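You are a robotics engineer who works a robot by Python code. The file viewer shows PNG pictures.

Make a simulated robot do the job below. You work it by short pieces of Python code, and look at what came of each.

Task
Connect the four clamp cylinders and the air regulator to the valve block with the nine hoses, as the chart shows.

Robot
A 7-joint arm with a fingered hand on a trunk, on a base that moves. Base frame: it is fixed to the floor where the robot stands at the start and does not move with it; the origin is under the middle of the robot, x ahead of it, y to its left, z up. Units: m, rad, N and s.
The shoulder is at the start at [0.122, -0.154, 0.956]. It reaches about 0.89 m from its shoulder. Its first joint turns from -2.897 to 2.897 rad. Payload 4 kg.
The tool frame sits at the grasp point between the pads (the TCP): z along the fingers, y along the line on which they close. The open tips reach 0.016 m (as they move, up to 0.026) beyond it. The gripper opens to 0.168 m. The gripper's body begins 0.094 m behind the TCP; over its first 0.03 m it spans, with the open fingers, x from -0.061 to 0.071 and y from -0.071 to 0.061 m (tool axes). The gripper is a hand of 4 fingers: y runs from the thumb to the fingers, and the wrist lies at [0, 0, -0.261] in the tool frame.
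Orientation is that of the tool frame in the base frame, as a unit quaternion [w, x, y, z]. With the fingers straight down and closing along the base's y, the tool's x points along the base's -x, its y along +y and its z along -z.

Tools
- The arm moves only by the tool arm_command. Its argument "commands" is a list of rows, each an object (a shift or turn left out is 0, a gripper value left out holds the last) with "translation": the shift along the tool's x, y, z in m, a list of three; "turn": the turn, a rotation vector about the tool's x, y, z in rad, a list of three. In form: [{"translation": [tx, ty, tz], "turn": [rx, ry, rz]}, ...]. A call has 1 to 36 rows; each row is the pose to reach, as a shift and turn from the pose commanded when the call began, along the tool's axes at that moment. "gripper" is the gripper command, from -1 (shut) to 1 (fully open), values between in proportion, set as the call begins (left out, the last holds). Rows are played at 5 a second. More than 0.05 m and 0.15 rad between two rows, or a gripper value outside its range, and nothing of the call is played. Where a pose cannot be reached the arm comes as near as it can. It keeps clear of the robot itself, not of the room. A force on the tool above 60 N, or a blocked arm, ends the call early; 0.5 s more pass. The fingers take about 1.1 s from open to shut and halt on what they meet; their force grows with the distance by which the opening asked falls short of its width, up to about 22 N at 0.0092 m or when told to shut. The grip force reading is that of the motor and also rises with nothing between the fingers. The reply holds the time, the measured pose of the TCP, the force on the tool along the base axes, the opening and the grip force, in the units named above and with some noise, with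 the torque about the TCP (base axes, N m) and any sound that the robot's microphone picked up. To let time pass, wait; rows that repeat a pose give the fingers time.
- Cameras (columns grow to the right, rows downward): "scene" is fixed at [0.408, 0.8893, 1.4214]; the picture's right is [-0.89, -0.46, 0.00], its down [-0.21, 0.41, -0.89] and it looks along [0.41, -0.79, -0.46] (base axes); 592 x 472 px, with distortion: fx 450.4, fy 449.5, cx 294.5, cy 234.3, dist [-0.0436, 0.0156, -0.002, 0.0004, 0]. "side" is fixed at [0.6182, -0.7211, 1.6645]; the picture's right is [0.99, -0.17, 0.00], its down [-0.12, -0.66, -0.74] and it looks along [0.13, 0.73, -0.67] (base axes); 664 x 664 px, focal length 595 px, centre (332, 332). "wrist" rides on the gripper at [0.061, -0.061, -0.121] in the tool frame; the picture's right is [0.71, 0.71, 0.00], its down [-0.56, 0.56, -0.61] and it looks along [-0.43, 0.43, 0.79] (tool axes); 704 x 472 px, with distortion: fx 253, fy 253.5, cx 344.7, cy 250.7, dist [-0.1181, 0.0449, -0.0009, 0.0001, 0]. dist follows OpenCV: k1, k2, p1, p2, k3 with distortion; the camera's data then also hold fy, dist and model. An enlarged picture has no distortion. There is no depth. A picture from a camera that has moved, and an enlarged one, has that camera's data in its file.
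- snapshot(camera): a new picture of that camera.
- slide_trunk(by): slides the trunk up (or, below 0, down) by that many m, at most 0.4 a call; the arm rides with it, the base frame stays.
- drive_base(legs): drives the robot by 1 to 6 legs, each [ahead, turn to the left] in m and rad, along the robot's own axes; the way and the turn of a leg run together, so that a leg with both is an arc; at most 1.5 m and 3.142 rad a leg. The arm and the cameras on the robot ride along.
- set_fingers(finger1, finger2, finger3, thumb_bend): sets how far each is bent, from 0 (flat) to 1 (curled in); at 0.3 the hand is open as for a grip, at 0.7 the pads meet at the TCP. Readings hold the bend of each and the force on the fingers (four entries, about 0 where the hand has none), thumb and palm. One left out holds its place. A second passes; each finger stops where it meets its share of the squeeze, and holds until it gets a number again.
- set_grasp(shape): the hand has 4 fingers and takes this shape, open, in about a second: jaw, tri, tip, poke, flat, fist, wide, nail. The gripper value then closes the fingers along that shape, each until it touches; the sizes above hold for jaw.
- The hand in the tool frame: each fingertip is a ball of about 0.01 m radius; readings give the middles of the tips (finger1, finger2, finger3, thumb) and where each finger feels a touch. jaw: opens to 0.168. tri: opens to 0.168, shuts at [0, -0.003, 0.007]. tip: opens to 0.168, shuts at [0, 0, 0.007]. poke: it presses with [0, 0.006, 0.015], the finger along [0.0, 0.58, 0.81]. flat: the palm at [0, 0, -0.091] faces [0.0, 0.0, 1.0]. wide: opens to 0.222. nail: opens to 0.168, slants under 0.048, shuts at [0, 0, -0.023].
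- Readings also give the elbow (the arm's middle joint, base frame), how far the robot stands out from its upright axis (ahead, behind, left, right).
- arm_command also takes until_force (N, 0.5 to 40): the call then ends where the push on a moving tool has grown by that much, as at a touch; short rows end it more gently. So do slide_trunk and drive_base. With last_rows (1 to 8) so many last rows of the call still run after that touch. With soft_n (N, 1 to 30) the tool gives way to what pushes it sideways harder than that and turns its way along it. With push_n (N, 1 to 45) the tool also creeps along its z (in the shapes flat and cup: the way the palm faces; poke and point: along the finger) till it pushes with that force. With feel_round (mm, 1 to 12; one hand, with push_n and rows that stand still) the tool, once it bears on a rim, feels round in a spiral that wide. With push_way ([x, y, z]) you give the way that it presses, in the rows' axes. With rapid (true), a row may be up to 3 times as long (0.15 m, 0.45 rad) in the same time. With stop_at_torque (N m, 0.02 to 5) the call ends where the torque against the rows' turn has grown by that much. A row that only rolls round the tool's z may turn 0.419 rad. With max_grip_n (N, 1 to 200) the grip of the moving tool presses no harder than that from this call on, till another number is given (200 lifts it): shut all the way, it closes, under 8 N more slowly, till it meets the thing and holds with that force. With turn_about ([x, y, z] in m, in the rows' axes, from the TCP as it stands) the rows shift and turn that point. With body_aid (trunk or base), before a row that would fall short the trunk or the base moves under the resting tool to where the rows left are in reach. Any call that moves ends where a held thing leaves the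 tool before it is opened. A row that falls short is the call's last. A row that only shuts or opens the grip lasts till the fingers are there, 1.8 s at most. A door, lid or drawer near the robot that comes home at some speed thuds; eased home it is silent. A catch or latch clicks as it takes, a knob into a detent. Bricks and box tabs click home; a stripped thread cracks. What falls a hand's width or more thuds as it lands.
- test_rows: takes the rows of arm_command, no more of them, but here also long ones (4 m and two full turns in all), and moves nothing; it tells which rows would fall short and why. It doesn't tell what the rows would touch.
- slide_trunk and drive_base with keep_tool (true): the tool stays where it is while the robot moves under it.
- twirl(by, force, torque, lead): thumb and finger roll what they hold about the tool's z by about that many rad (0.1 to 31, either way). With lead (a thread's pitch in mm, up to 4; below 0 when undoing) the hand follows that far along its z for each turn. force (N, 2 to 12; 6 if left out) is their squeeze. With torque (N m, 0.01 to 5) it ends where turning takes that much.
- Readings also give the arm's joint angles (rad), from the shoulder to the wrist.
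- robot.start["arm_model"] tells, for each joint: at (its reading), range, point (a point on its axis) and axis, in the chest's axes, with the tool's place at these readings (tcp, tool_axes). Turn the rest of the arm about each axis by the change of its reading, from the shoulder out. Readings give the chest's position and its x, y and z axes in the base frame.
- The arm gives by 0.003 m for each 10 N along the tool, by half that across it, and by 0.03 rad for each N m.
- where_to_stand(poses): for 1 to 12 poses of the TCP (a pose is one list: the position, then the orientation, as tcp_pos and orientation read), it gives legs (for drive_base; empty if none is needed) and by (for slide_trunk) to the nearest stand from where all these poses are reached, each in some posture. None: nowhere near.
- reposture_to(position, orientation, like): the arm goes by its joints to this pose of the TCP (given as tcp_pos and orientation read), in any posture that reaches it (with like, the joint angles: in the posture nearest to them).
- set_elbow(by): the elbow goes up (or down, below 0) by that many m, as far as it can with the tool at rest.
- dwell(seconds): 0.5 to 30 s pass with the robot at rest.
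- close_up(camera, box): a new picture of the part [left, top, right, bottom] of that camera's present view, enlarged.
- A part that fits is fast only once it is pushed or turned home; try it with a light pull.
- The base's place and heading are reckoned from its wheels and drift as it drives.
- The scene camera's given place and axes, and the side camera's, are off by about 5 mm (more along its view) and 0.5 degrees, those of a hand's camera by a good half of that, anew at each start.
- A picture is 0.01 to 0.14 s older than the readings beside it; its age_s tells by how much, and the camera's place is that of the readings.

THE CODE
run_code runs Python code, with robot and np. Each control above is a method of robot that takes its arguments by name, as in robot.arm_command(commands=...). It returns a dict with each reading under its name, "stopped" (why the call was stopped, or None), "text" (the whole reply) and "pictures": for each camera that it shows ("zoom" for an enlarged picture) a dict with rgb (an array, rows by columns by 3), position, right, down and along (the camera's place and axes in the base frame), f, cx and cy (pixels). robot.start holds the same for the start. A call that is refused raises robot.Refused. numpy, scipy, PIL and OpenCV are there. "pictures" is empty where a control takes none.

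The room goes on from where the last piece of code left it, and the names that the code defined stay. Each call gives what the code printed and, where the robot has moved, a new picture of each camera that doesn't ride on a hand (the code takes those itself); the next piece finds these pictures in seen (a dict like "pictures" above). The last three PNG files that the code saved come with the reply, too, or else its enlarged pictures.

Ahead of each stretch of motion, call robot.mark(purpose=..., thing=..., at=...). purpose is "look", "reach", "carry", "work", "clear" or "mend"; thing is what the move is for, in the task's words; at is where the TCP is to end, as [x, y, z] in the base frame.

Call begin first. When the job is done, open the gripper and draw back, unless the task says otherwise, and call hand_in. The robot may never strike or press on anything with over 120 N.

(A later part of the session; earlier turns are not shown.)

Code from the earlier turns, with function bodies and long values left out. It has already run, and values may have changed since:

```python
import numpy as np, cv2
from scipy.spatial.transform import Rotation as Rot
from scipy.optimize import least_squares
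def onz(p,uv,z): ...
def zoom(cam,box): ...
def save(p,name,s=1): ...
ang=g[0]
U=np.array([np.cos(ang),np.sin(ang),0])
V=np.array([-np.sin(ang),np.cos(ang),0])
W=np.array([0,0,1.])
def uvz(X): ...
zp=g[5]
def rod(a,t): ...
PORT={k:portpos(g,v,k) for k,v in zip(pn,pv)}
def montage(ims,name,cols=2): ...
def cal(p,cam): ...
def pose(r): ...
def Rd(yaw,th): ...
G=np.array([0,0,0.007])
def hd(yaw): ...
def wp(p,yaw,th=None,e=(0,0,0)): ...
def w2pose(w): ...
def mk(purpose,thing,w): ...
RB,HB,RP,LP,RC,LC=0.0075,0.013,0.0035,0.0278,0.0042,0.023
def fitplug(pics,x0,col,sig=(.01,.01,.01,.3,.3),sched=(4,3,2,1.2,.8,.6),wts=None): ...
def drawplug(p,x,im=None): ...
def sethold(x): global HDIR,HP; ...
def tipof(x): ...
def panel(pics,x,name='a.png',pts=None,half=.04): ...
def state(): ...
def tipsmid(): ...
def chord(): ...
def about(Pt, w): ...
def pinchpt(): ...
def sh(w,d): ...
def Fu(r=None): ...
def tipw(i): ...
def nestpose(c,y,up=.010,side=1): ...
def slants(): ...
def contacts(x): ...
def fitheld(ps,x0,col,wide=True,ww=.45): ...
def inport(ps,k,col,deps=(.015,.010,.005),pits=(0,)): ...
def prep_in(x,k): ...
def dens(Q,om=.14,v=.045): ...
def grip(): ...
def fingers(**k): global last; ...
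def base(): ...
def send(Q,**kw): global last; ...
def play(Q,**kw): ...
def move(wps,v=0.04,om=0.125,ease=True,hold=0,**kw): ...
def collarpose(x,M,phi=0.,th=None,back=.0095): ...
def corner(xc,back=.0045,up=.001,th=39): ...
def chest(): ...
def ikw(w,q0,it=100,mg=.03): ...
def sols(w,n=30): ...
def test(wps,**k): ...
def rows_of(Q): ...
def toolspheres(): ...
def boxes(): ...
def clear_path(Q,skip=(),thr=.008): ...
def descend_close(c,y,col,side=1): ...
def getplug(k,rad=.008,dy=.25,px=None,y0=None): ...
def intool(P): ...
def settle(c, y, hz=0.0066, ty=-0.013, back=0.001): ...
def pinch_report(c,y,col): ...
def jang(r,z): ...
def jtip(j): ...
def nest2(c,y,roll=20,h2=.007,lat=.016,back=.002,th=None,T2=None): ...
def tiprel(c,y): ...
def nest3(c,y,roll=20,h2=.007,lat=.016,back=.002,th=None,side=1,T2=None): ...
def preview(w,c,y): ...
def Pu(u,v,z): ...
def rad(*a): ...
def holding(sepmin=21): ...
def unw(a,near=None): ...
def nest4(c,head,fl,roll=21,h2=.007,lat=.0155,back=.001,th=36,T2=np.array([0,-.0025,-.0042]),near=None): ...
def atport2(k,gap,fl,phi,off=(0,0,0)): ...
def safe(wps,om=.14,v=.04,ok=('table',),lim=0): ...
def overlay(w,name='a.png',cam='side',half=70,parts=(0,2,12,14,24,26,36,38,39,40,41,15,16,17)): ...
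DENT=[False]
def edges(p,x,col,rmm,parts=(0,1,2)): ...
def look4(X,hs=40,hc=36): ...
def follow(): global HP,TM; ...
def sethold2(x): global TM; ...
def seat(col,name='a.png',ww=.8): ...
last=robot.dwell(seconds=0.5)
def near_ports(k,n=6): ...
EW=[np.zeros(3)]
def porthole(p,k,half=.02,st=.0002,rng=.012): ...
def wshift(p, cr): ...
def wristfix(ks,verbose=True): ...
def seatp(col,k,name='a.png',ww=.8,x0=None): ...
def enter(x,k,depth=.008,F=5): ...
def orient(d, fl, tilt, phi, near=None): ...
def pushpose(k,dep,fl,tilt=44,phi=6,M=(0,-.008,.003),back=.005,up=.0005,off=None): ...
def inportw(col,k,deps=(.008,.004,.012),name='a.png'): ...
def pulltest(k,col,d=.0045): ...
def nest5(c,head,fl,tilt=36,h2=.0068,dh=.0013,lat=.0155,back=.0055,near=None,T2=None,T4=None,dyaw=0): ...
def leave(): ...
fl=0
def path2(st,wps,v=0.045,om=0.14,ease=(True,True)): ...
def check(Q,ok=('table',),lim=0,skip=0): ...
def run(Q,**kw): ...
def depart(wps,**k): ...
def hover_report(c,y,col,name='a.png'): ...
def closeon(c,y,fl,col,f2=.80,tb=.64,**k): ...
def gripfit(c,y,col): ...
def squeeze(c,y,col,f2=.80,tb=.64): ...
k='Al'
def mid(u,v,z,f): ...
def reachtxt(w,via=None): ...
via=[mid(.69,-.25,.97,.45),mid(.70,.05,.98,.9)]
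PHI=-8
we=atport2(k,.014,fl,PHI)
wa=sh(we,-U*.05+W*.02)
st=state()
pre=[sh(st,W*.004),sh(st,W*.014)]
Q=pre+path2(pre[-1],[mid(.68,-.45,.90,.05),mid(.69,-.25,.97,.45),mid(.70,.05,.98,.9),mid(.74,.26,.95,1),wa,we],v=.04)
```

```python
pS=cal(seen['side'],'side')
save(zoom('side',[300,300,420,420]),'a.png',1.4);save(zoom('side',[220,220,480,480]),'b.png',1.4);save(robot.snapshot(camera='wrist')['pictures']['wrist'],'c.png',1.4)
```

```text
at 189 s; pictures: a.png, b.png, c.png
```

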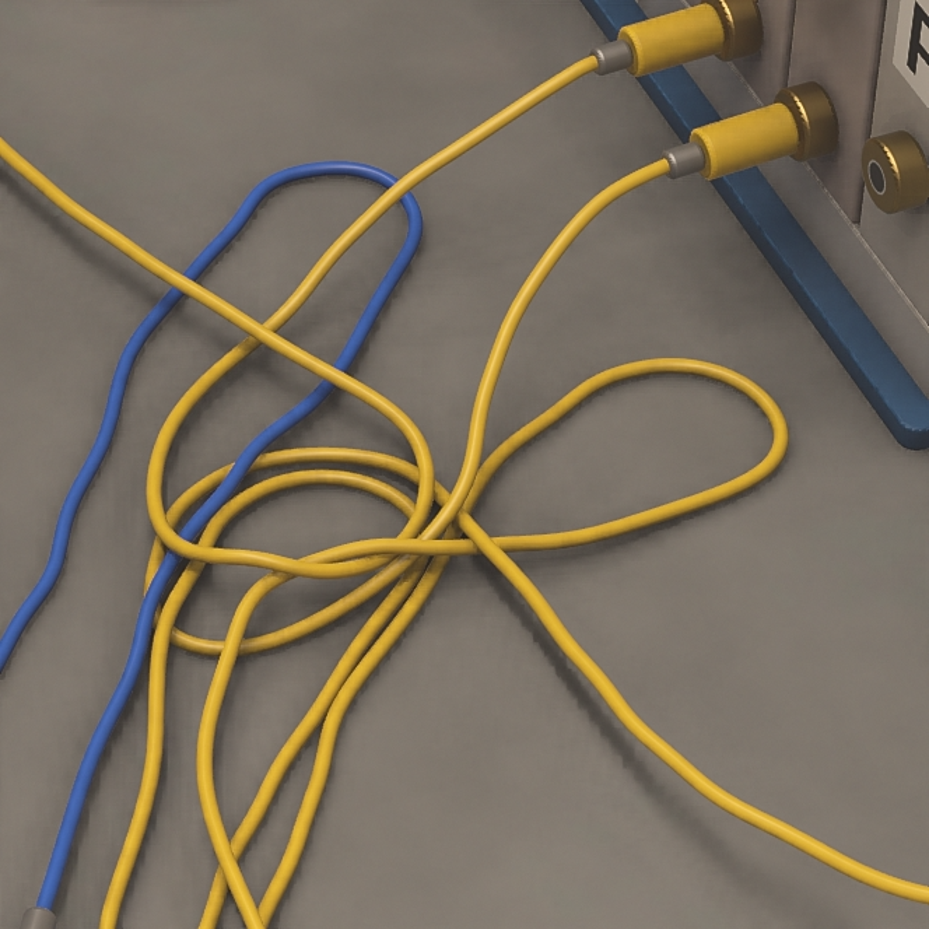

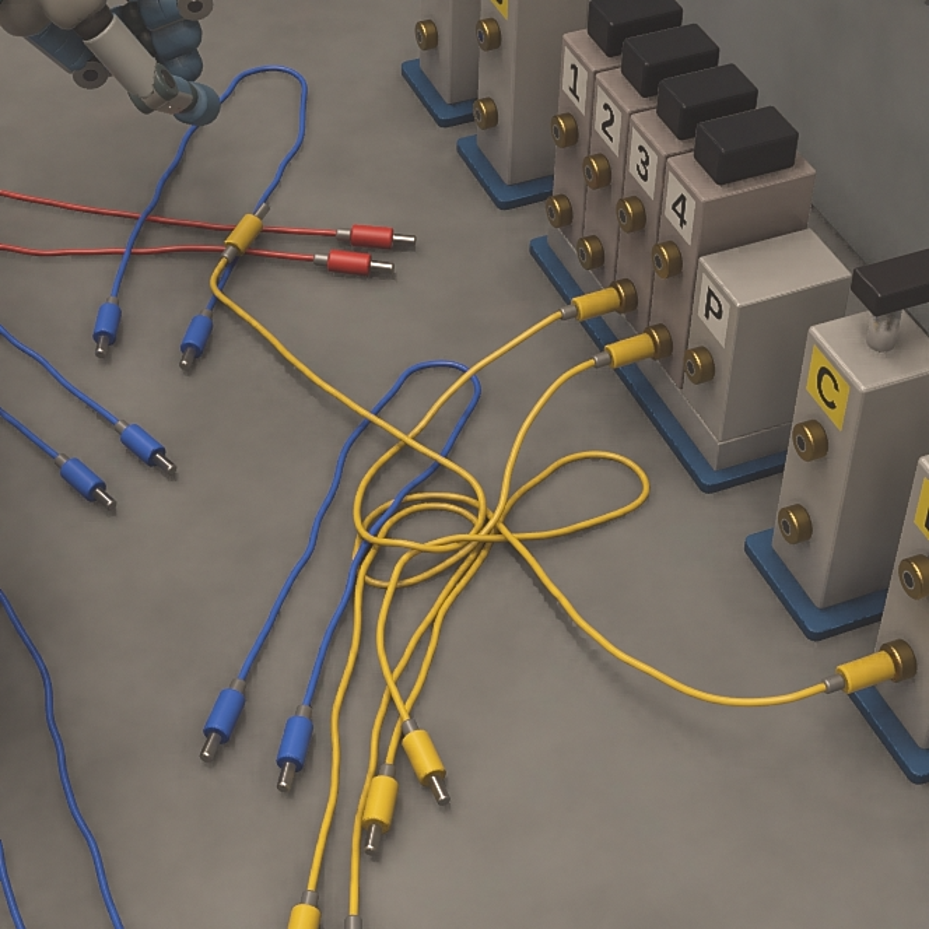

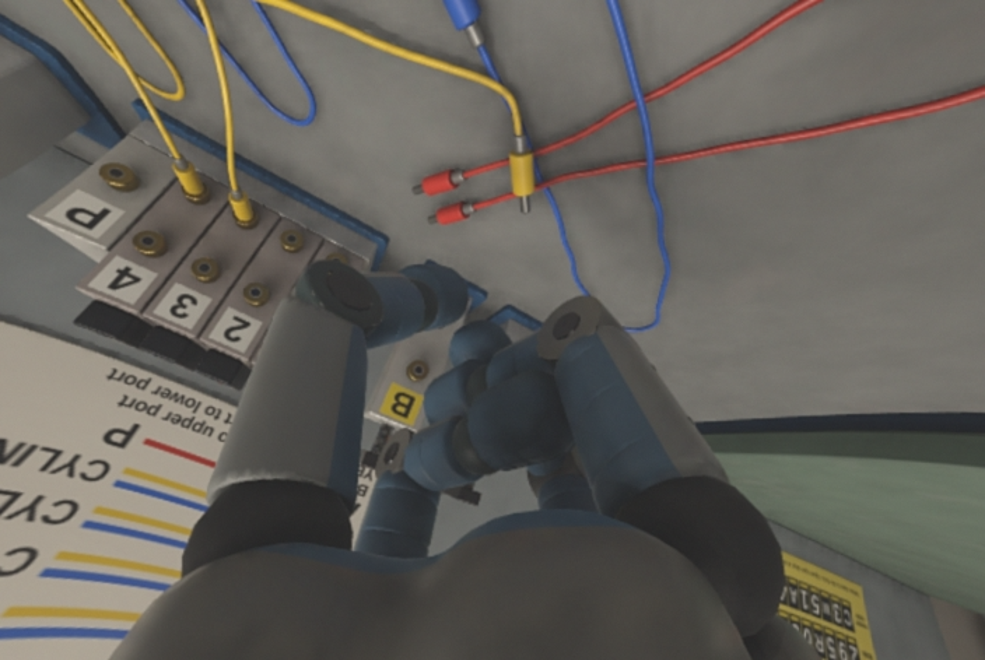

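```python
c0=onz(pS,(289,286),zp+.004);ps=look4(c0,30,28)
res=[fitplug(ps,np.r_[c0,np.radians(yy),pp],'Y',sig=(.006,.006,.004,.3,.2),wts=[1,1,.3]) for yy in(40,55,70) for pp in(0,.12)]
x,n=max(res,key=lambda t:t[1][0]+t[1][1]);print(uvz(x[:3]),np.degrees(x[3:]),n,(x[2]-zp)*1e3)
montage([drawplug(p,x,p['rgb'].copy()) for p in ps[:2]],'a.png');save(ps[2],'b.png')
```

```text
[0.7518 0.186  0.8342] [50.915 10.513] [102, 124, 21] 7.479065725160328
at 189 s; pictures: a.png, b.png
```

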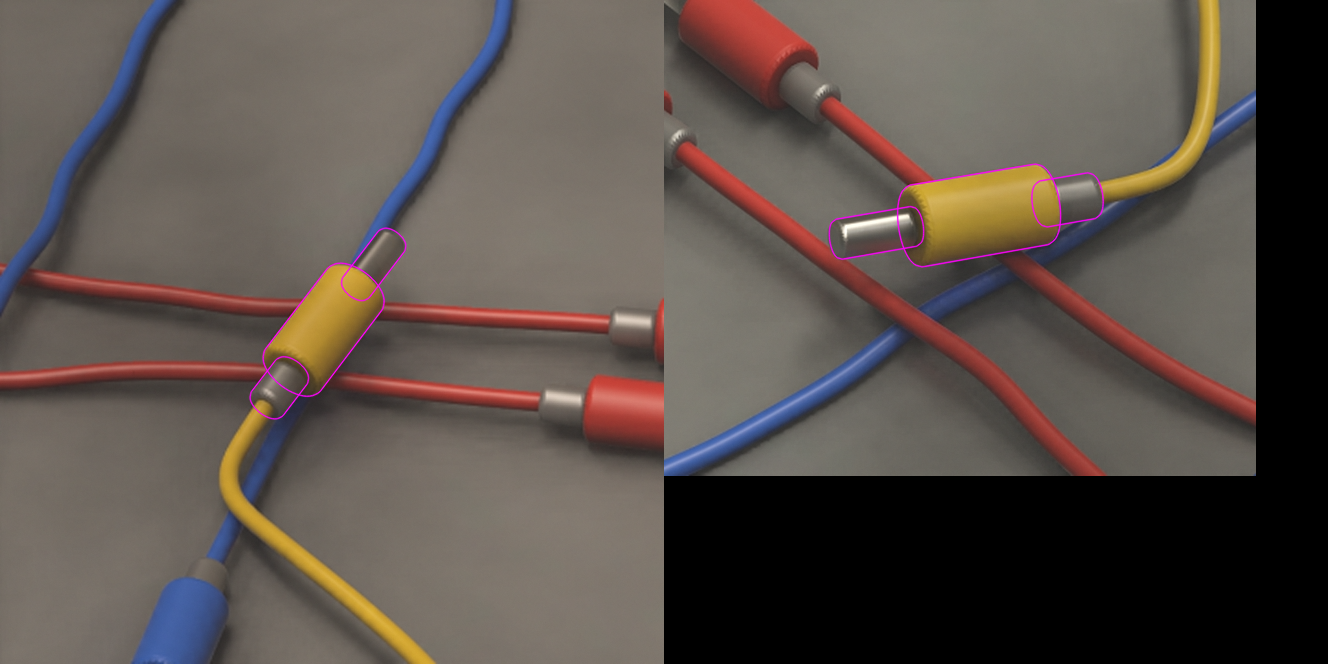

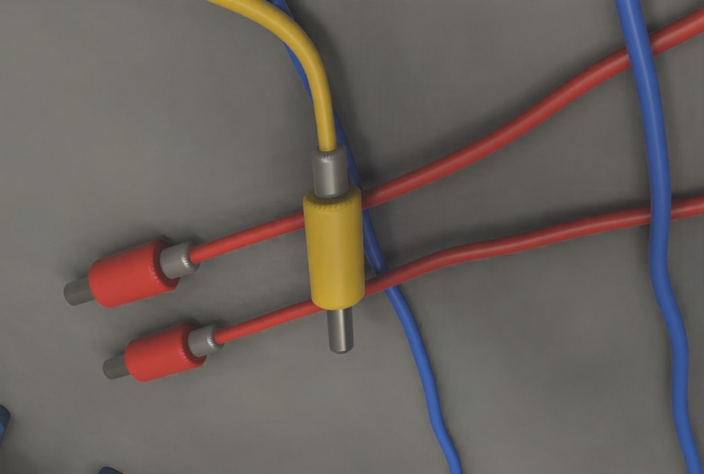

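```python
c,y,fl=x[:3].copy(),x[3],1;xp=x.copy()
mk('mend','yellow hose plug that slipped',nest5(c,y,fl))
fingers(finger2=.775,thumb_bend=.56)
ft=np.array(last['fingertips']);w=nest5(c,y,fl,tilt=38.5,T2=ft[1],h2=.0025,dh=.0015,lat=.0165,back=.006,dyaw=4);print(np.degrees(w[3:6]));preview(w,c,y)
wa=sh(w,W*.06);wa[4]*=.85;wm=(state()+wa)/2;wm[2]=.95
Q=path2(state(),[wm,wa,sh(w,W*.012)])
if check(Q): run(Q);ps=look4(c);x,n=fitheld(ps,xp,'Y',False,ww=.3);print(uvz(x[:3]-c)*1e3,np.degrees(x[3:]),n,tiprel(c,y));panel(ps,x);grip()
```

```text
ff [0.1, 0.0, 0.0, 0.0, 0.0, 0.0] bend [0.88, 0.77, 1.0, 0.56] slant [52, 30] sep 36.7 chord None tips [[-3.4, -3.9], [-38.7, 6.1]] touch-tip [None, None]
[-137.3499  -36.785    19.9529]
tips [[-6.0, -16.5, 2.5], [-2.3, 19.9, 4.6]] knuckles [[5.0, -34.0, 54.0], [-25.0, -72.0, 17.0], [-57.0, -25.0, 9.0], [-36.0, 36.0, 52.0]] low 3.3 12
22 every row is in reach {}
t 194.9 G uvz [0.7625 0.1737 0.8391] yaw/tilt/roll [-137.7  -36.7   19.9] F [-0.5, -0.3, -1.1]  q [ 0.01 -1.05  0.63  2.11 -0.18 -0.3   1.75]
[ 0.2777 -0.8761 -0.6176] [50.974  10.1502] [0, 47, 102] [[-6.1, -15.8, 14.2], [-2.2, 20.6, 16.3]]
  ff [0.0, 0.0, 0.0, 0.0, 0.0, 0.1] bend [0.88, 0.77, 1.0, 0.55] slant [52, 30] sep 36.7 chord None tips [[-3.4, -3.9], [-38.7, 6.1]] touch-tip [None, None]
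at 195 s; pictures: scene, side, a.png
```

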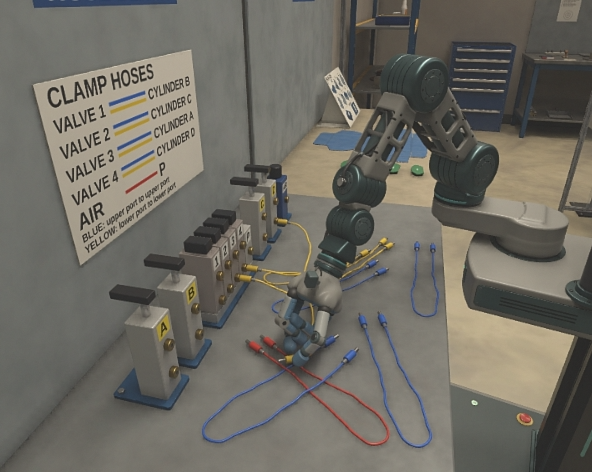

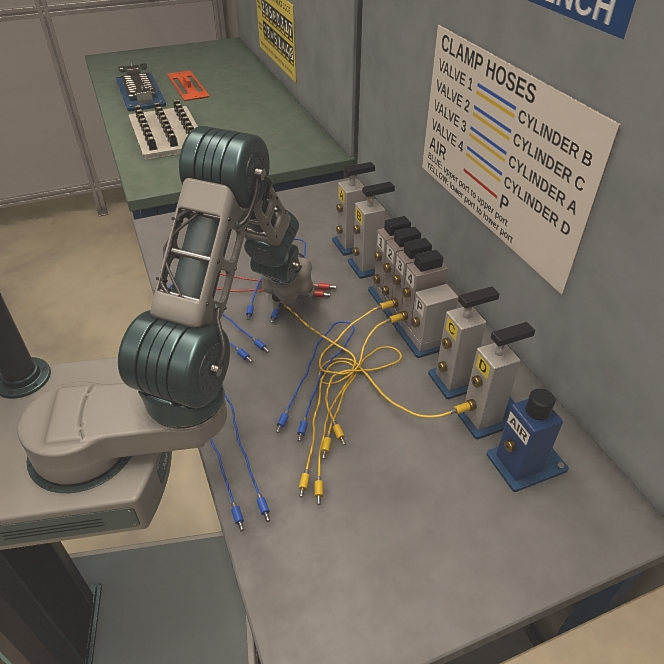

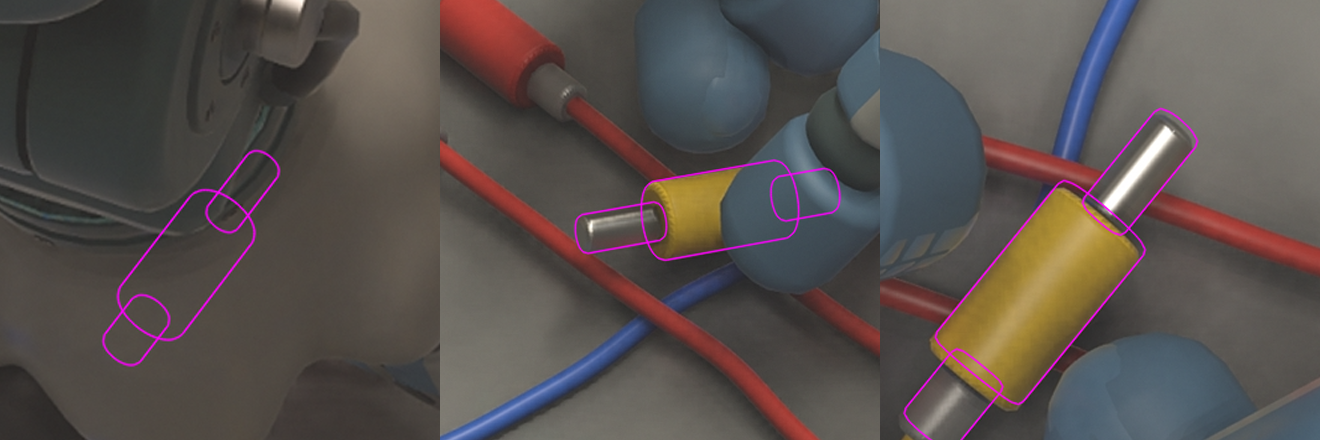

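```python
move([w],v=.004,ease=False,until_force=2.5);print('tips',tiprel(c,y),last['finger forces'],Fu())
fingers(finger2=.80,thumb_bend=.65)
tp,tR=pose(last);M=tp+tR@tipsmid()[0];l=np.cross(W,hd(y));c1=c+l*((M-c)@l)
ps=look4(c1);DENT[0]=True;x,n=fitheld(ps[1:],np.r_[c1,xp[3:]],'Y',ww=.7);DENT[0]=False
print('F',Fu(),'plug moved',(uvz(x[:3]-c)*1e3).round(1),np.degrees(x[3:]-[y,0]).round(1),n,'tips',tiprel(x[:3],x[3]),contacts(x));sethold2(x);print('HP',HP,'HDIR',HDIR);panel(ps,x)
```

```text
t 195.9 G uvz [0.7628 0.1727 0.8274] yaw/tilt/roll [-137.2  -36.7   19.9] F [-0.4, -0.5, 0.9]  q [ 0.01 -1.04  0.67  2.09 -0.19 -0.32  1.73]
tips [[-6.5, -16.8, 2.5], [-2.9, 19.6, 4.6]] [0.0, 0.0, 0.0, 0.0, 0.0, 0.1] [-0.5 -0.4  0.9]
  ff [0.1, 16.4, 0.1, 0.0, 15.6, 0.0] bend [0.88, 0.77, 1.0, 0.65] slant [53, 32] sep 26.5 chord 13.1 tips [[-1.8, -4.8], [-23.9, 9.7]] touch-tip [[0.1, -4.2, 6.8], [-0.1, 5.7, -3.2]]
F [-0.3  0.3  0.8] plug moved [ 5.4 -6.5 -2.9] [-6.2  9.5] [31, 99] tips [[-6.1, -10.7, 6.1], [-2.5, 14.9, 0.7]] [{'ax': (-2.5), 'rad': (5.2), 'ang': 30}, {'ax': (-3.1), 'rad': (8.7), 'ang': 13}]
HP [ 0.0015 -0.0092  0.0068] HDIR [0.8889 0.1284 0.4397]
at 198 s; pictures: scene, side, a.png
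```

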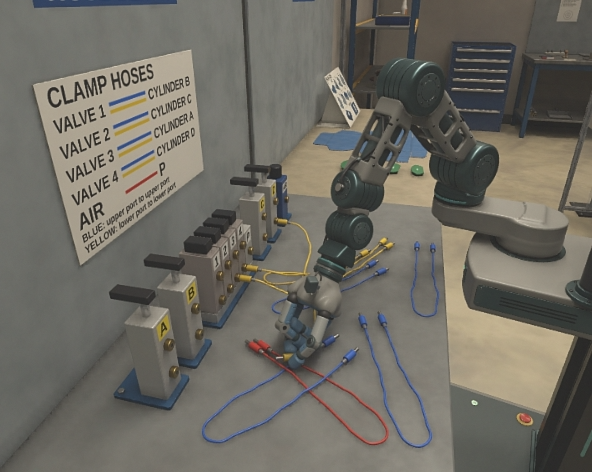

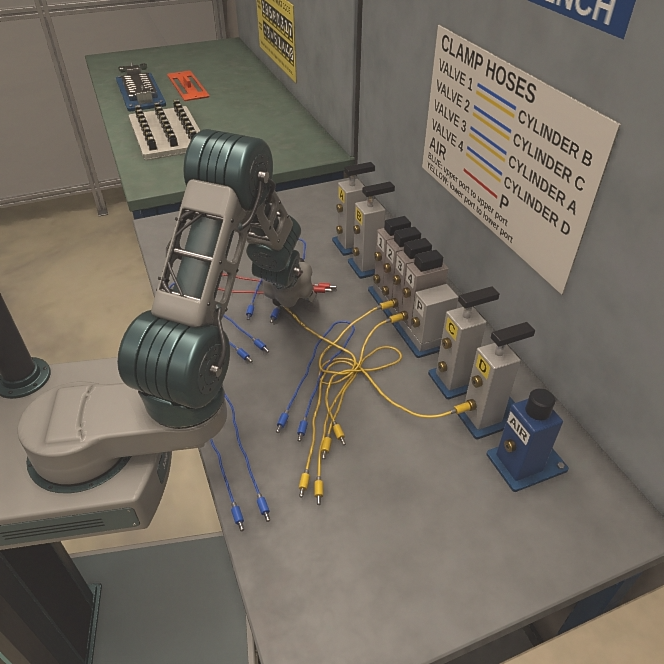

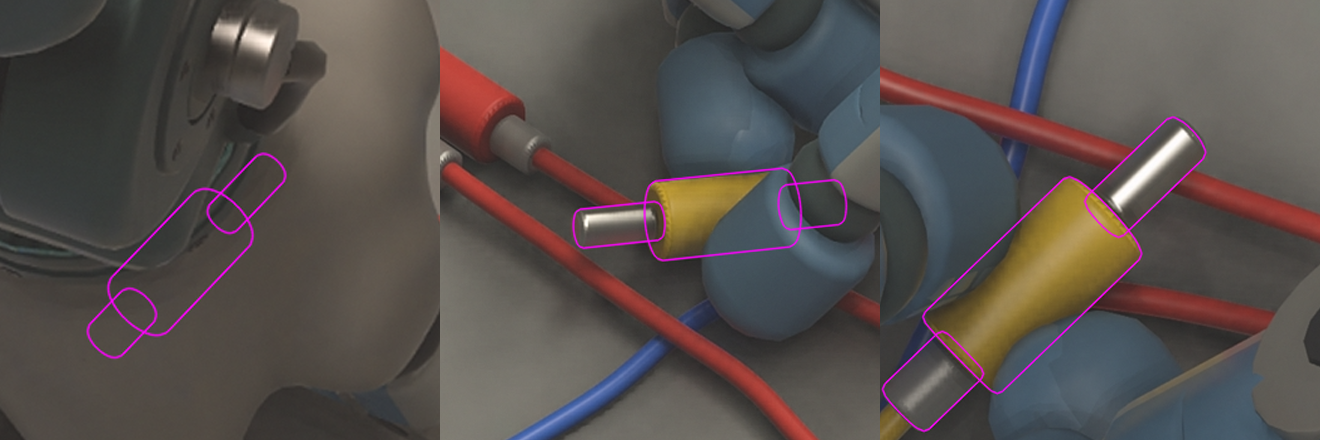

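```python
for ph in (32,26,20,14):
    w=atport2(k,-.009,fl,ph);print(ph,np.degrees(w[3:6]).round(1),{a:(v[0],v[4]) for a,v in clear_path([w],thr=.005).items()},reachtxt(w,[sh(state(),W*.08)])[:90]);preview(w,PORT[k]-U*(LP-.009),ang)
```

```text
32 [-175.2  -26.4   32. ] {'A': (3.0, 2)} every row is in reach
tips [[-5.0, -11.9, 4.9], [-2.4, 14.4, 3.9]] knuckles [[16.0, -35.0, 50.0], [-15.0, -71.0, 9.0], [-53.0, -27.0, 16.0], [-29.0, 17.0, 58.0]] low 41.6 13
26 [-172.5  -26.9   26. ] {'A': (0.4, 2)} every row is in reach
tips [[-5.0, -11.3, 6.0], [-2.4, 14.8, 2.5]] knuckles [[16.0, -30.0, 53.0], [-15.0, -70.0, 16.0], [-53.0, -25.0, 18.0], [-29.0, 23.0, 56.0]] low 43.1 12
20 [-169.7  -27.2   20. ] {'A': (-0.7, 2), 'port Au': (2.5, 2)} every row is in reach
tips [[-5.0, -10.7, 7.0], [-2.4, 14.9, 1.1]] knuckles [[16.0, -25.0, 56.0], [-15.0, -68.0, 22.0], [-53.0, -24.0, 21.0], [-29.0, 28.0, 54.0]] low 42.3 36
14 [-167.   -27.2   14. ] {'A': (-0.7, 2), 'port Au': (-2.7, 2)} every row is in reach
tips [[-5.0, -10.0, 8.0], [-2.4, 15.0, -0.3]] knuckles [[16.0, -20.0, 58.0], [-15.0, -66.0, 28.0], [-53.0, -22.0, 23.0], [-29.0, 33.0, 51.0]] low 40.6 36
at 198 s; pictures: scene, side
```

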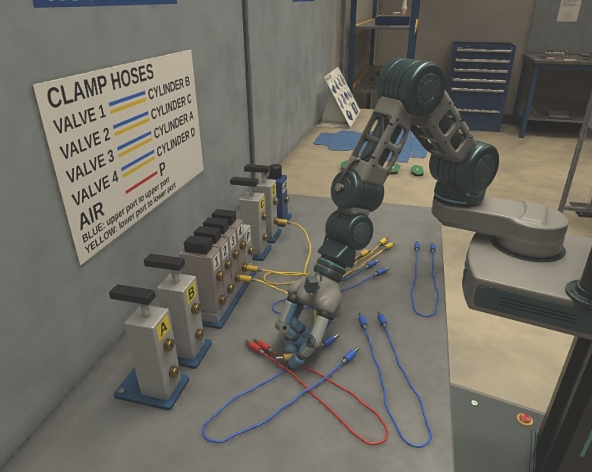

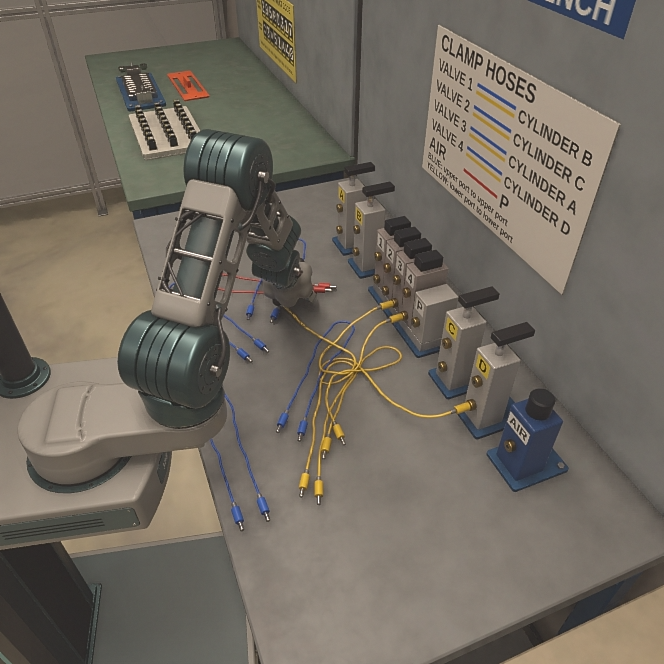

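```python
PHI=26;we=atport2(k,.013,fl,PHI);st=state();pre=[sh(st,W*.004),sh(st,W*.014)]
w1=wp(Pu(.755,.19,.885),*rad(-122,-32),(np.radians(18),0,0));w2=wp(Pu(.755,.345,.905),*rad(-102,-28),(np.radians(16),0,0))
Q=pre+path2(pre[-1],[w1,w2],v=.025,om=.1);Q+=[Q[-1]]*2
mk('carry','yellow hose plug to cylinder A lower port',we)
if check(Q,skip=2):
    run(Q);grip();print(Fu(),last['moment'])
    if holding(19): ps,x=seat('Y')
```

```text
15 every row is in reach {}
t 201.0 G uvz [0.7557 0.3454 0.9049] yaw/tilt/roll [-102.3  -28.2   15.8] F [-0.5, -0.3, 0.6] [-0.15, -0.3, -0.34] q [-0.39 -0.63  0.86  1.24 -0.52  0.59  1.54]
  ff [0.0, 16.7, 0.0, 0.0, 16.3, 0.1] bend [0.88, 0.76, 1.0, 0.65] slant [54, 32] sep 27.8 chord 12.9 tips [[-0.8, -5.7], [-23.9, 9.7]] touch-tip [[1.9, -4.1, 7.0], [0.5, 7.4, -3.0]]
[-0.2 -0.3 -0.3] [0.02, -0.03, 0.03]
[6, 44, 97] shift in grip (tool mm) [-0.8  0.2  1.3] turn [1.1 2.6] [{'ax': (-1.2), 'rad': (7.2), 'ang': 45}, {'ax': (-1.7), 'rad': (7.9), 'ang': 18}]
at 201 s; pictures: scene, side, a.png
```

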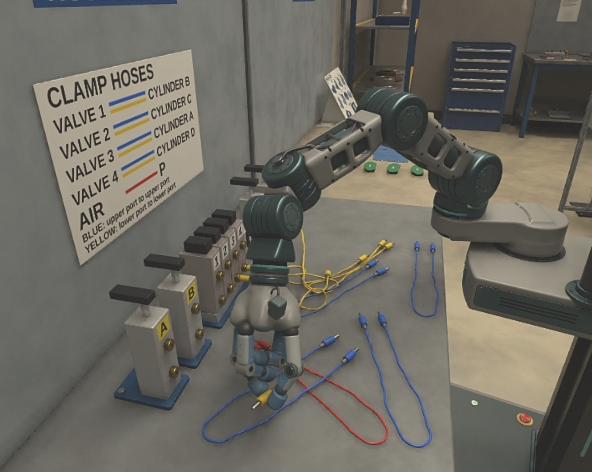

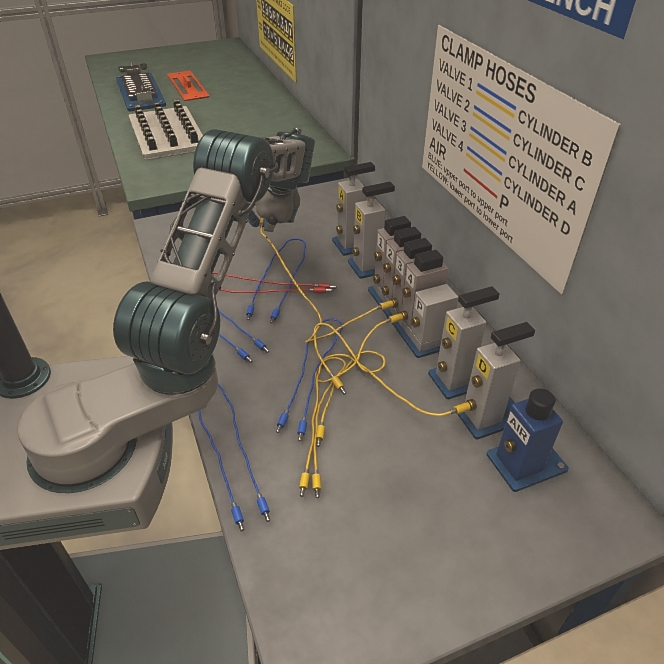

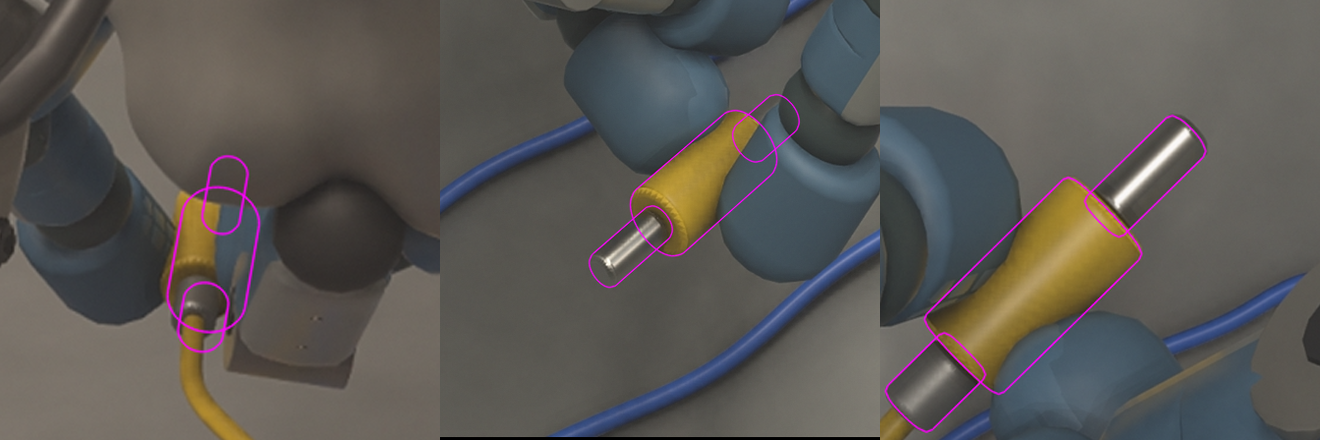

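```python
we=atport2(k,.013,fl,PHI);wa=sh(we,-U*.035+V*.008+W*.006);wm=(state()+we)/2;wm[:3]=Pu(.79,.345,.895)
Q=path2(state(),[wm,wa,we],v=.03,om=.125)
if check(Q):
    run(Q);grip()
    if holding(19): ps,x=seatp('Y',k)
```

```text
13 every row is in reach {}
t 204.3 G uvz [0.8789 0.2968 0.8656] yaw/tilt/roll [-172.2  -26.7   25.9] F [1.3, -1.4, -0.5]  q [-0.41 -0.69  0.86  1.44  0.07  0.21  2.37]
  ff [0.0, 16.7, 0.0, 0.0, 16.2, 0.1] bend [0.88, 0.76, 1.0, 0.65] slant [54, 33] sep 26.3 chord 12.9 tips [[-0.8, -5.7], [-22.9, 8.6]] touch-tip [[0.8, -4.6, 7.3], [0.1, 6.2, -0.9]]
ports ['Al', 'Bu'] resid [0.1 0.1] hand error uvz [0.5 1.1 0.8] deg [ 0.03 -0.05 -0.07]
[23, 59, 85] depth/left/up [-11.    1.7   0.5] yaw/pitch [0.2 1.2]
at 204 s; pictures: scene, side, a.png
```

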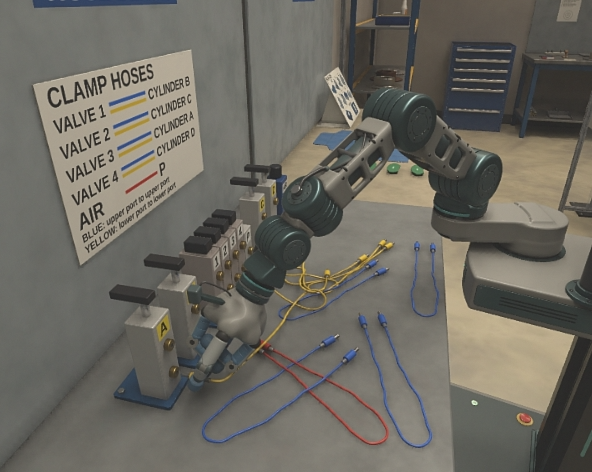

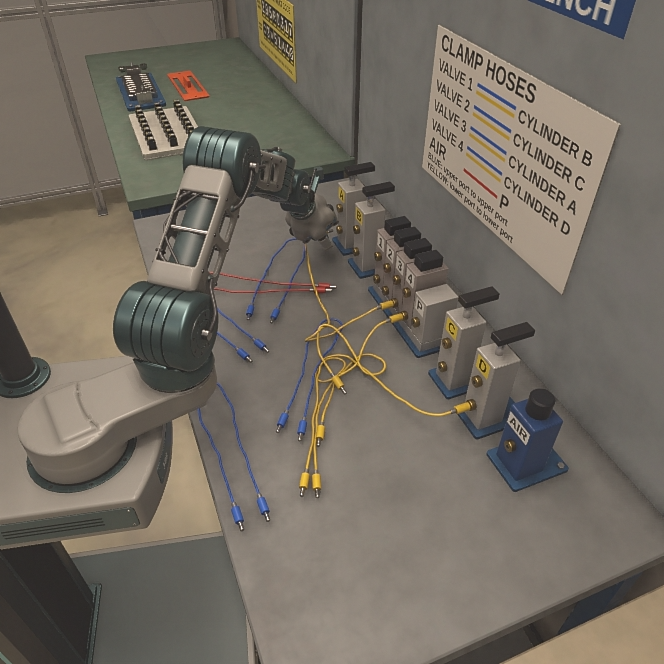

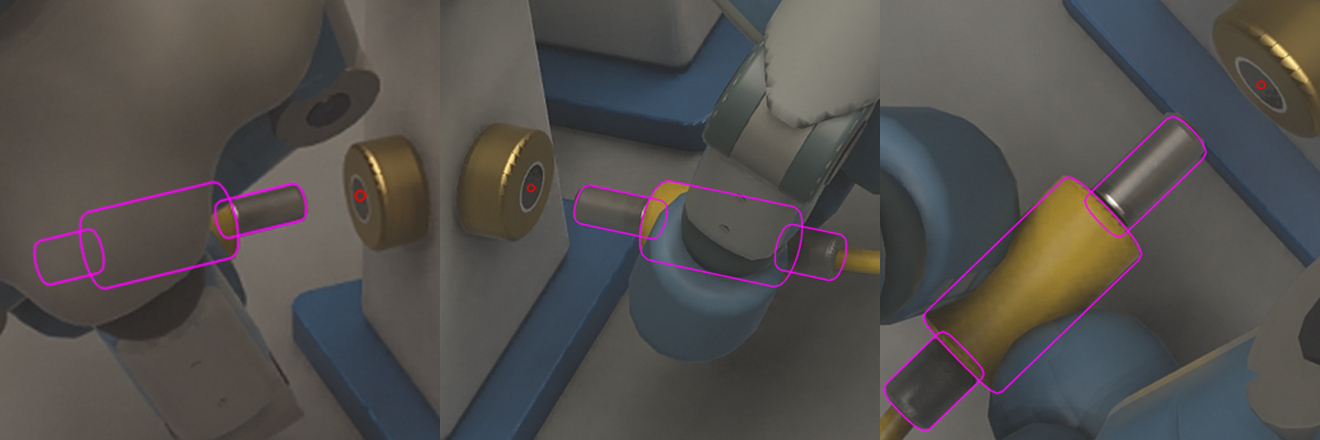

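```python
def p2w(p,R,near):
    y=unw(np.arctan2(-R[1,0],-R[0,0]),near);th=np.arcsin(-R[2,0]);return np.r_[p+R@G,y,th,Rot.from_matrix(Rd(y,th).T@R).as_rotvec()]
def rotabout(w,P,rv):
    p,R=w2pose(w);Rr=Rot.from_rotvec(rv).as_matrix();return p2w(P+Rr@(p-P),Rr@R,w[3])
sethold2(np.r_[x[:3]-EW[0],x[3:]])
mk('work','yellow hose plug into cylinder A lower port',atport2(k,-.0147,fl,PHI))
enter(x,k,.0085);ps,x=inportw('Y',k);print(tiprel(x[:3]-EW[0],ang))
```

```text
{'A': (2.6, 'row', 0, 'part', 2)}
t 206.4 G uvz [0.8957 0.2937 0.8661] yaw/tilt/roll [-172.1  -26.7   26. ] F [-0.5, -1.1, -0.2]  q [-0.41 -0.65  0.89  1.38  0.05  0.24  2.35]
  >> ["stopped in row 6: the force on the tool changed by as much as was asked; the commanded pose now lies on the row's line, as far along as the tool got"]
  ff [0.0, 17.6, 0.1, 0.0, 16.1, 0.1] bend [0.88, 0.76, 1.0, 0.65] slant [54, 33] sep 26.3 chord 12.4 tips [[-0.8, -5.7], [-22.9, 8.6]] touch-tip [[1.0, -4.9, 7.6], [-0.2, 5.9, -1.8]]
[-0.7 -1.  -0.2]
ports ['Bu'] resid [0.] hand error uvz [ 1.5 -0.3  0.9] deg [-0.01  0.01  0.03]
[3, 28, 91] depth/left/up [ 5.  -0.7 -0.3] yaw/pitch [0.1 2.4]
[[-5.9, -14.4, 7.6], [-2.5, 11.6, 4.8]]
at 206 s; pictures: scene, side, a.png
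```

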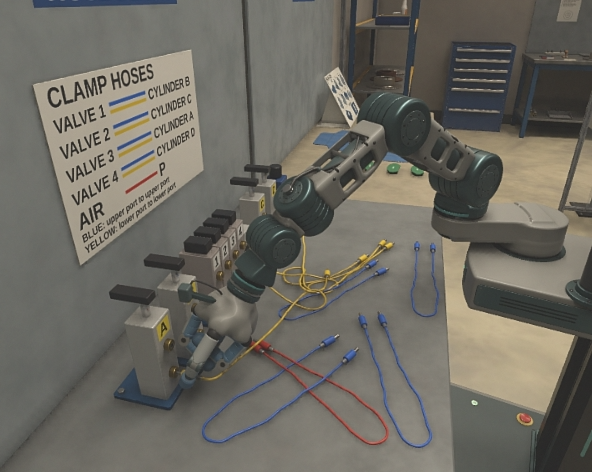

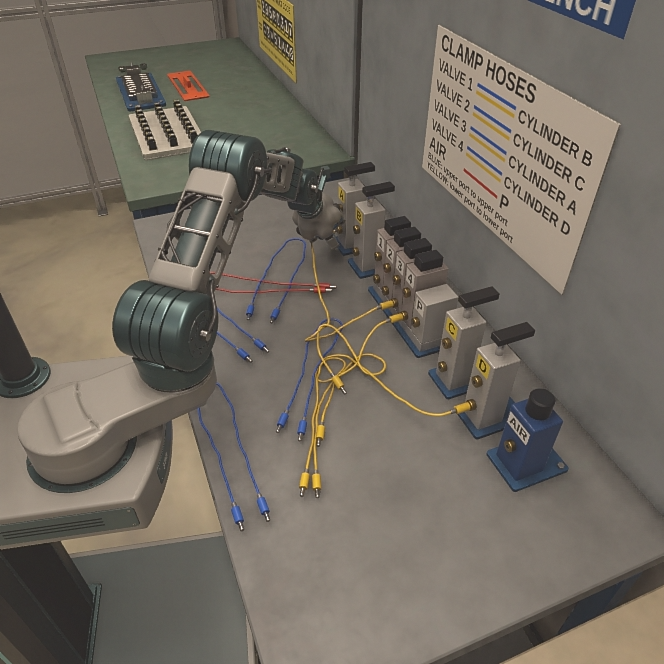

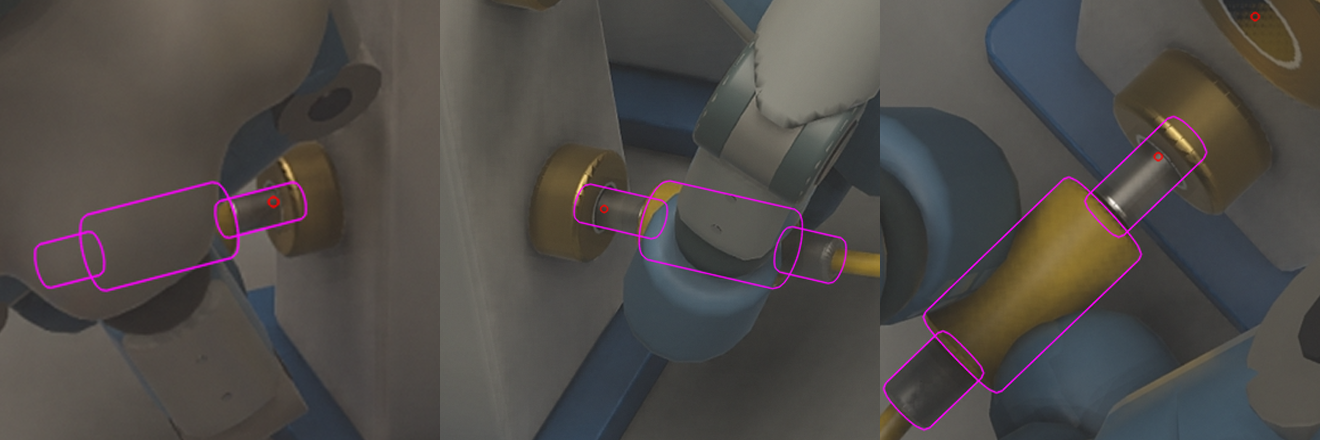

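```python
def pinchP(x):
    tp,tR=pose(last);M=tp+tR@tipsmid()[0];c_=x[:3]-EW[0];return c_+U*((M-c_)@U+.001)
P=pinchP(x);st=state()
Q=[sh(rotabout(st,P,-V*np.radians(a)),U*d) for a,d in[(1,.002),(4,.004),(8,.005),(12,.0055),(14,.006)]]
print(clear_path([sh(Q[-1],U*.010)],thr=.004),np.degrees(Q[-1][3:6]))
if check(Q+[sh(Q[-1],U*.02)],ok=('A','port Al','port Au','table','A foot')):
    run(Q);grip();print(Fu());ps,x=inportw('Y',k);print(tiprel(x[:3]-EW[0],ang))
```

```text
{'A': (3.9, 'row', 0, 'part', 2), 'port Al': (1.9, 'row', 0, 'part', 36)} [-172.8348  -40.6216   27.3271]
6 every row is in reach {'A': (-4.0, 5, 2), 'port Al': (-5.8, 5, 36)}
t 207.6 G uvz [0.9011 0.2933 0.8652] yaw/tilt/roll [-173.1  -40.3   27.3] F [-3.6, -2.9, -1.4]  q [-0.41 -0.77  0.89  1.53  0.27 -0.07  2.34]
  ff [0.1, 20.2, 0.1, 0.0, 16.1, 0.0] bend [0.88, 0.76, 1.0, 0.65] slant [54, 33] sep 26.6 chord 13.1 tips [[-0.1, -5.1], [-22.9, 8.6]] touch-tip [[1.7, -3.8, 8.3], [0.6, 6.5, -1.8]]
[-4.1 -2.1 -1.4]
ports ['Au', 'Bu'] resid [0. 0.] hand error uvz [0.1 0.1 1.2] deg [-0.02 -0.   -0.01]
[11, 24, 75] depth/left/up [ 8.1 -0.6  1.9] yaw/pitch [-0.1 11.5]
[[-7.0, -14.9, 7.2], [-3.7, 11.4, 5.7]]
at 208 s; pictures: scene, side, a.png
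```

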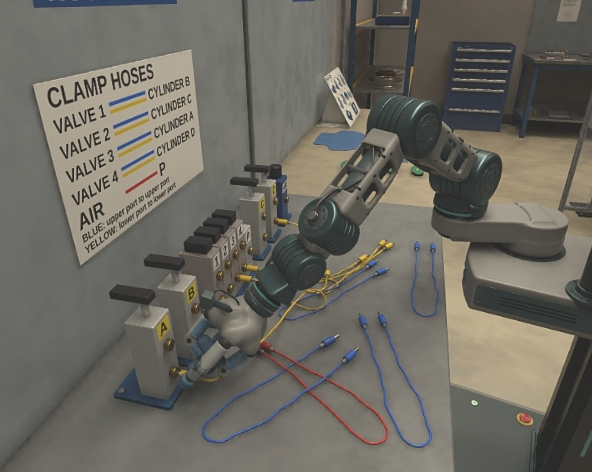

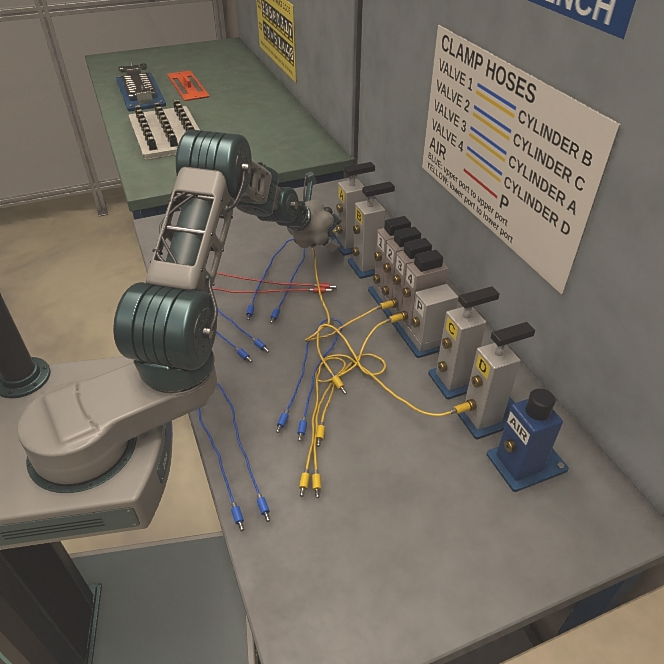

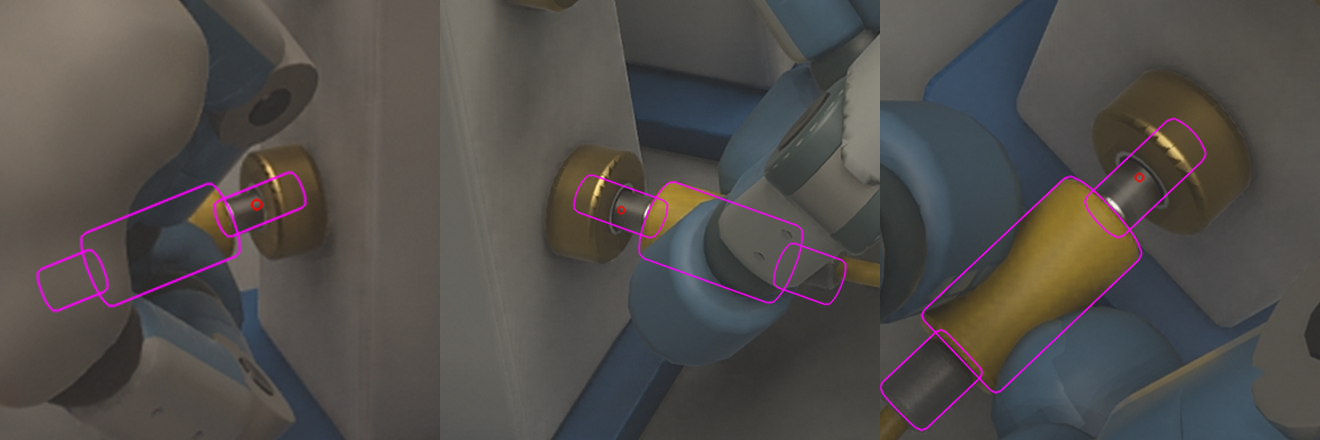

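```python
fingers(finger2=.745,thumb_bend=.59);print(Fu())
ps,x=inportw('Y',k);dep=uvz(tipof(x)-PORT[k])[0]
w=pushpose(k,dep,fl,41,22,M=(0,-.012,.0045),back=.008,up=0);print(np.degrees(w[3:6]),uvz(w[:3]-state()[:3])*1e3,clear_path([sh(w,U*(.0147-dep+.004))],thr=.004))
```

```text
ff [0.0, 2.2, 0.0, 0.1, 0.0, 0.1] bend [0.88, 0.74, 1.0, 0.59] slant [46, 32] sep 35.2 chord None tips [[1.9, 1.0], [-32.8, 6.9]] touch-tip [[0.6, -7.8, 1.3], None]
[-1.1 -0.8 -0.2]
ports ['Au', 'Bu'] resid [0. 0.] hand error uvz [0.9 0.6 0.3] deg [ 0.    0.01 -0.  ]
[9, 26, 110] depth/left/up [ 7.5 -0.8 -0. ] yaw/pitch [-4.9  0.8]
[-182.2581  -38.8684   22.    ] [-11.8011  -2.7114  -1.6195] {}
at 209 s; pictures: scene, side, a.png
```

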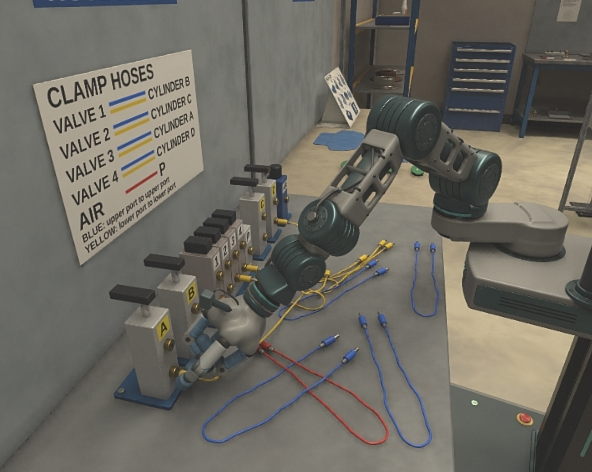

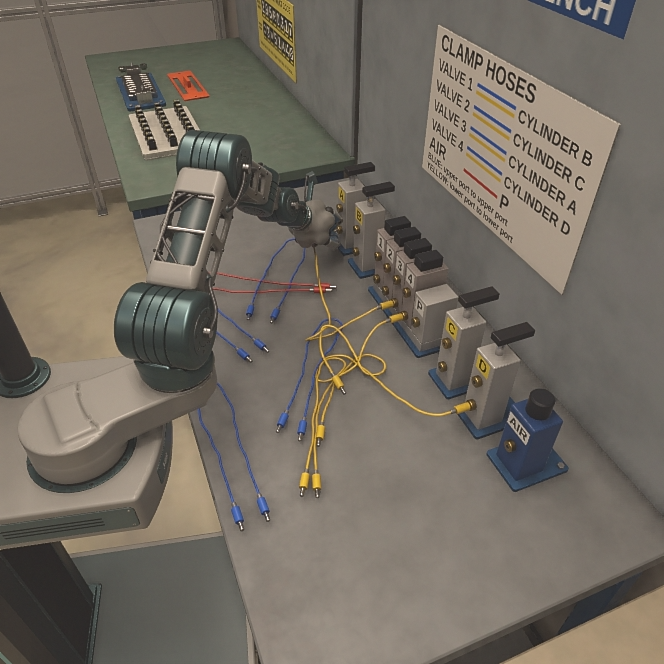

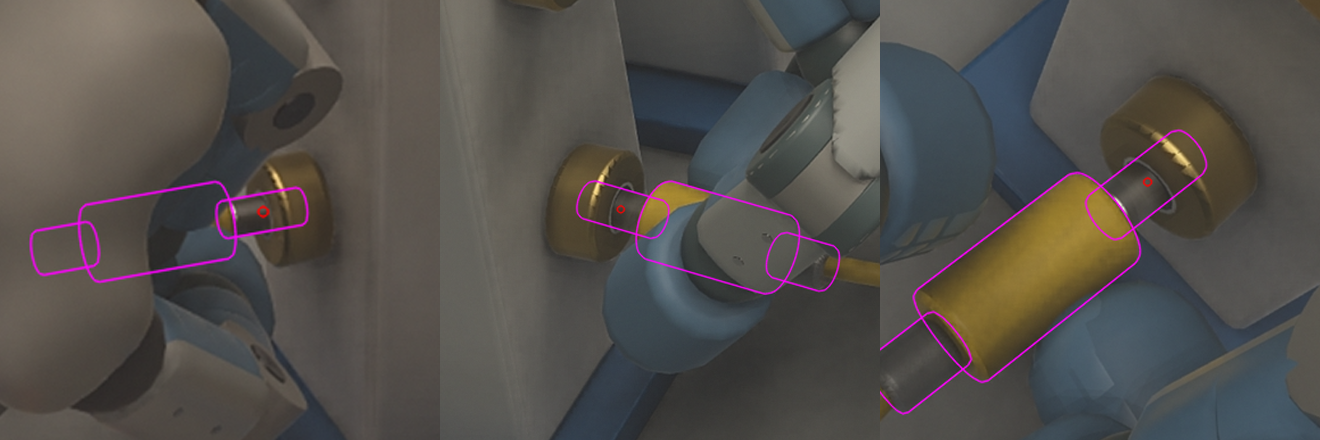

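```python
HY=[.11]
def orient(d,fl,tilt,phi,near=None):
    t=np.radians(tilt);H=np.array([np.cos(t)*(1 if fl else -1),HY[0],np.sin(t)]);H/=np.linalg.norm(H);Rx=rod(np.array([1.,0,0]),np.radians(phi))
    y0=unw(np.arctan2(d[1],d[0])-np.pi*fl,near);v=least_squares(lambda v:Rd(v[0],v[1])@Rx@H-d,[y0,t*(-1)**fl]).x;return v
w=pushpose(k,dep,fl,41,24,M=(0,-.0125,.0045),back=.007,up=0);print(np.degrees(w[3:6]),uvz(w[:3]-state()[:3])*1e3)
side2=V*(-1)**fl
run([sh(state(),side2*.002),sh((state()+w)/2,side2*.0015),w]);grip();print(Fu())
ps,x=inportw('Y',k);print(tiprel(x[:3]-EW[0],ang))
```

```text
[-177.549  -40.478   24.   ] [-9.4441 -2.8337 -1.9193]
t 210.4 G uvz [0.8943 0.292  0.8656] yaw/tilt/roll [-177.1  -40.6   23.9] F [0.3, -0.1, 0.6]  q [-0.48 -0.76  0.9   1.51  0.4   0.01  2.43]
  ff [0.0, 0.3, 0.0, 0.0, 0.0, 0.0] bend [0.88, 0.74, 1.0, 0.59] slant [46, 32] sep 35.2 chord None tips [[1.9, 1.0], [-32.8, 6.9]] touch-tip [None, None]
[ 0.3 -0.2  0.6]
ports ['Au', 'Bu', '1l'] resid [0.  0.1 0.1] hand error uvz [0.5 0.2 1.2] deg [ 0.07 -0.03  0.02]
[23, 42, 115] depth/left/up [ 7.5 -0.5  0.2] yaw/pitch [-0.9  4.7]
[[-9.1, -15.3, 1.0], [-8.9, 19.3, 8.0]]
at 210 s; pictures: scene, side, a.png
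```

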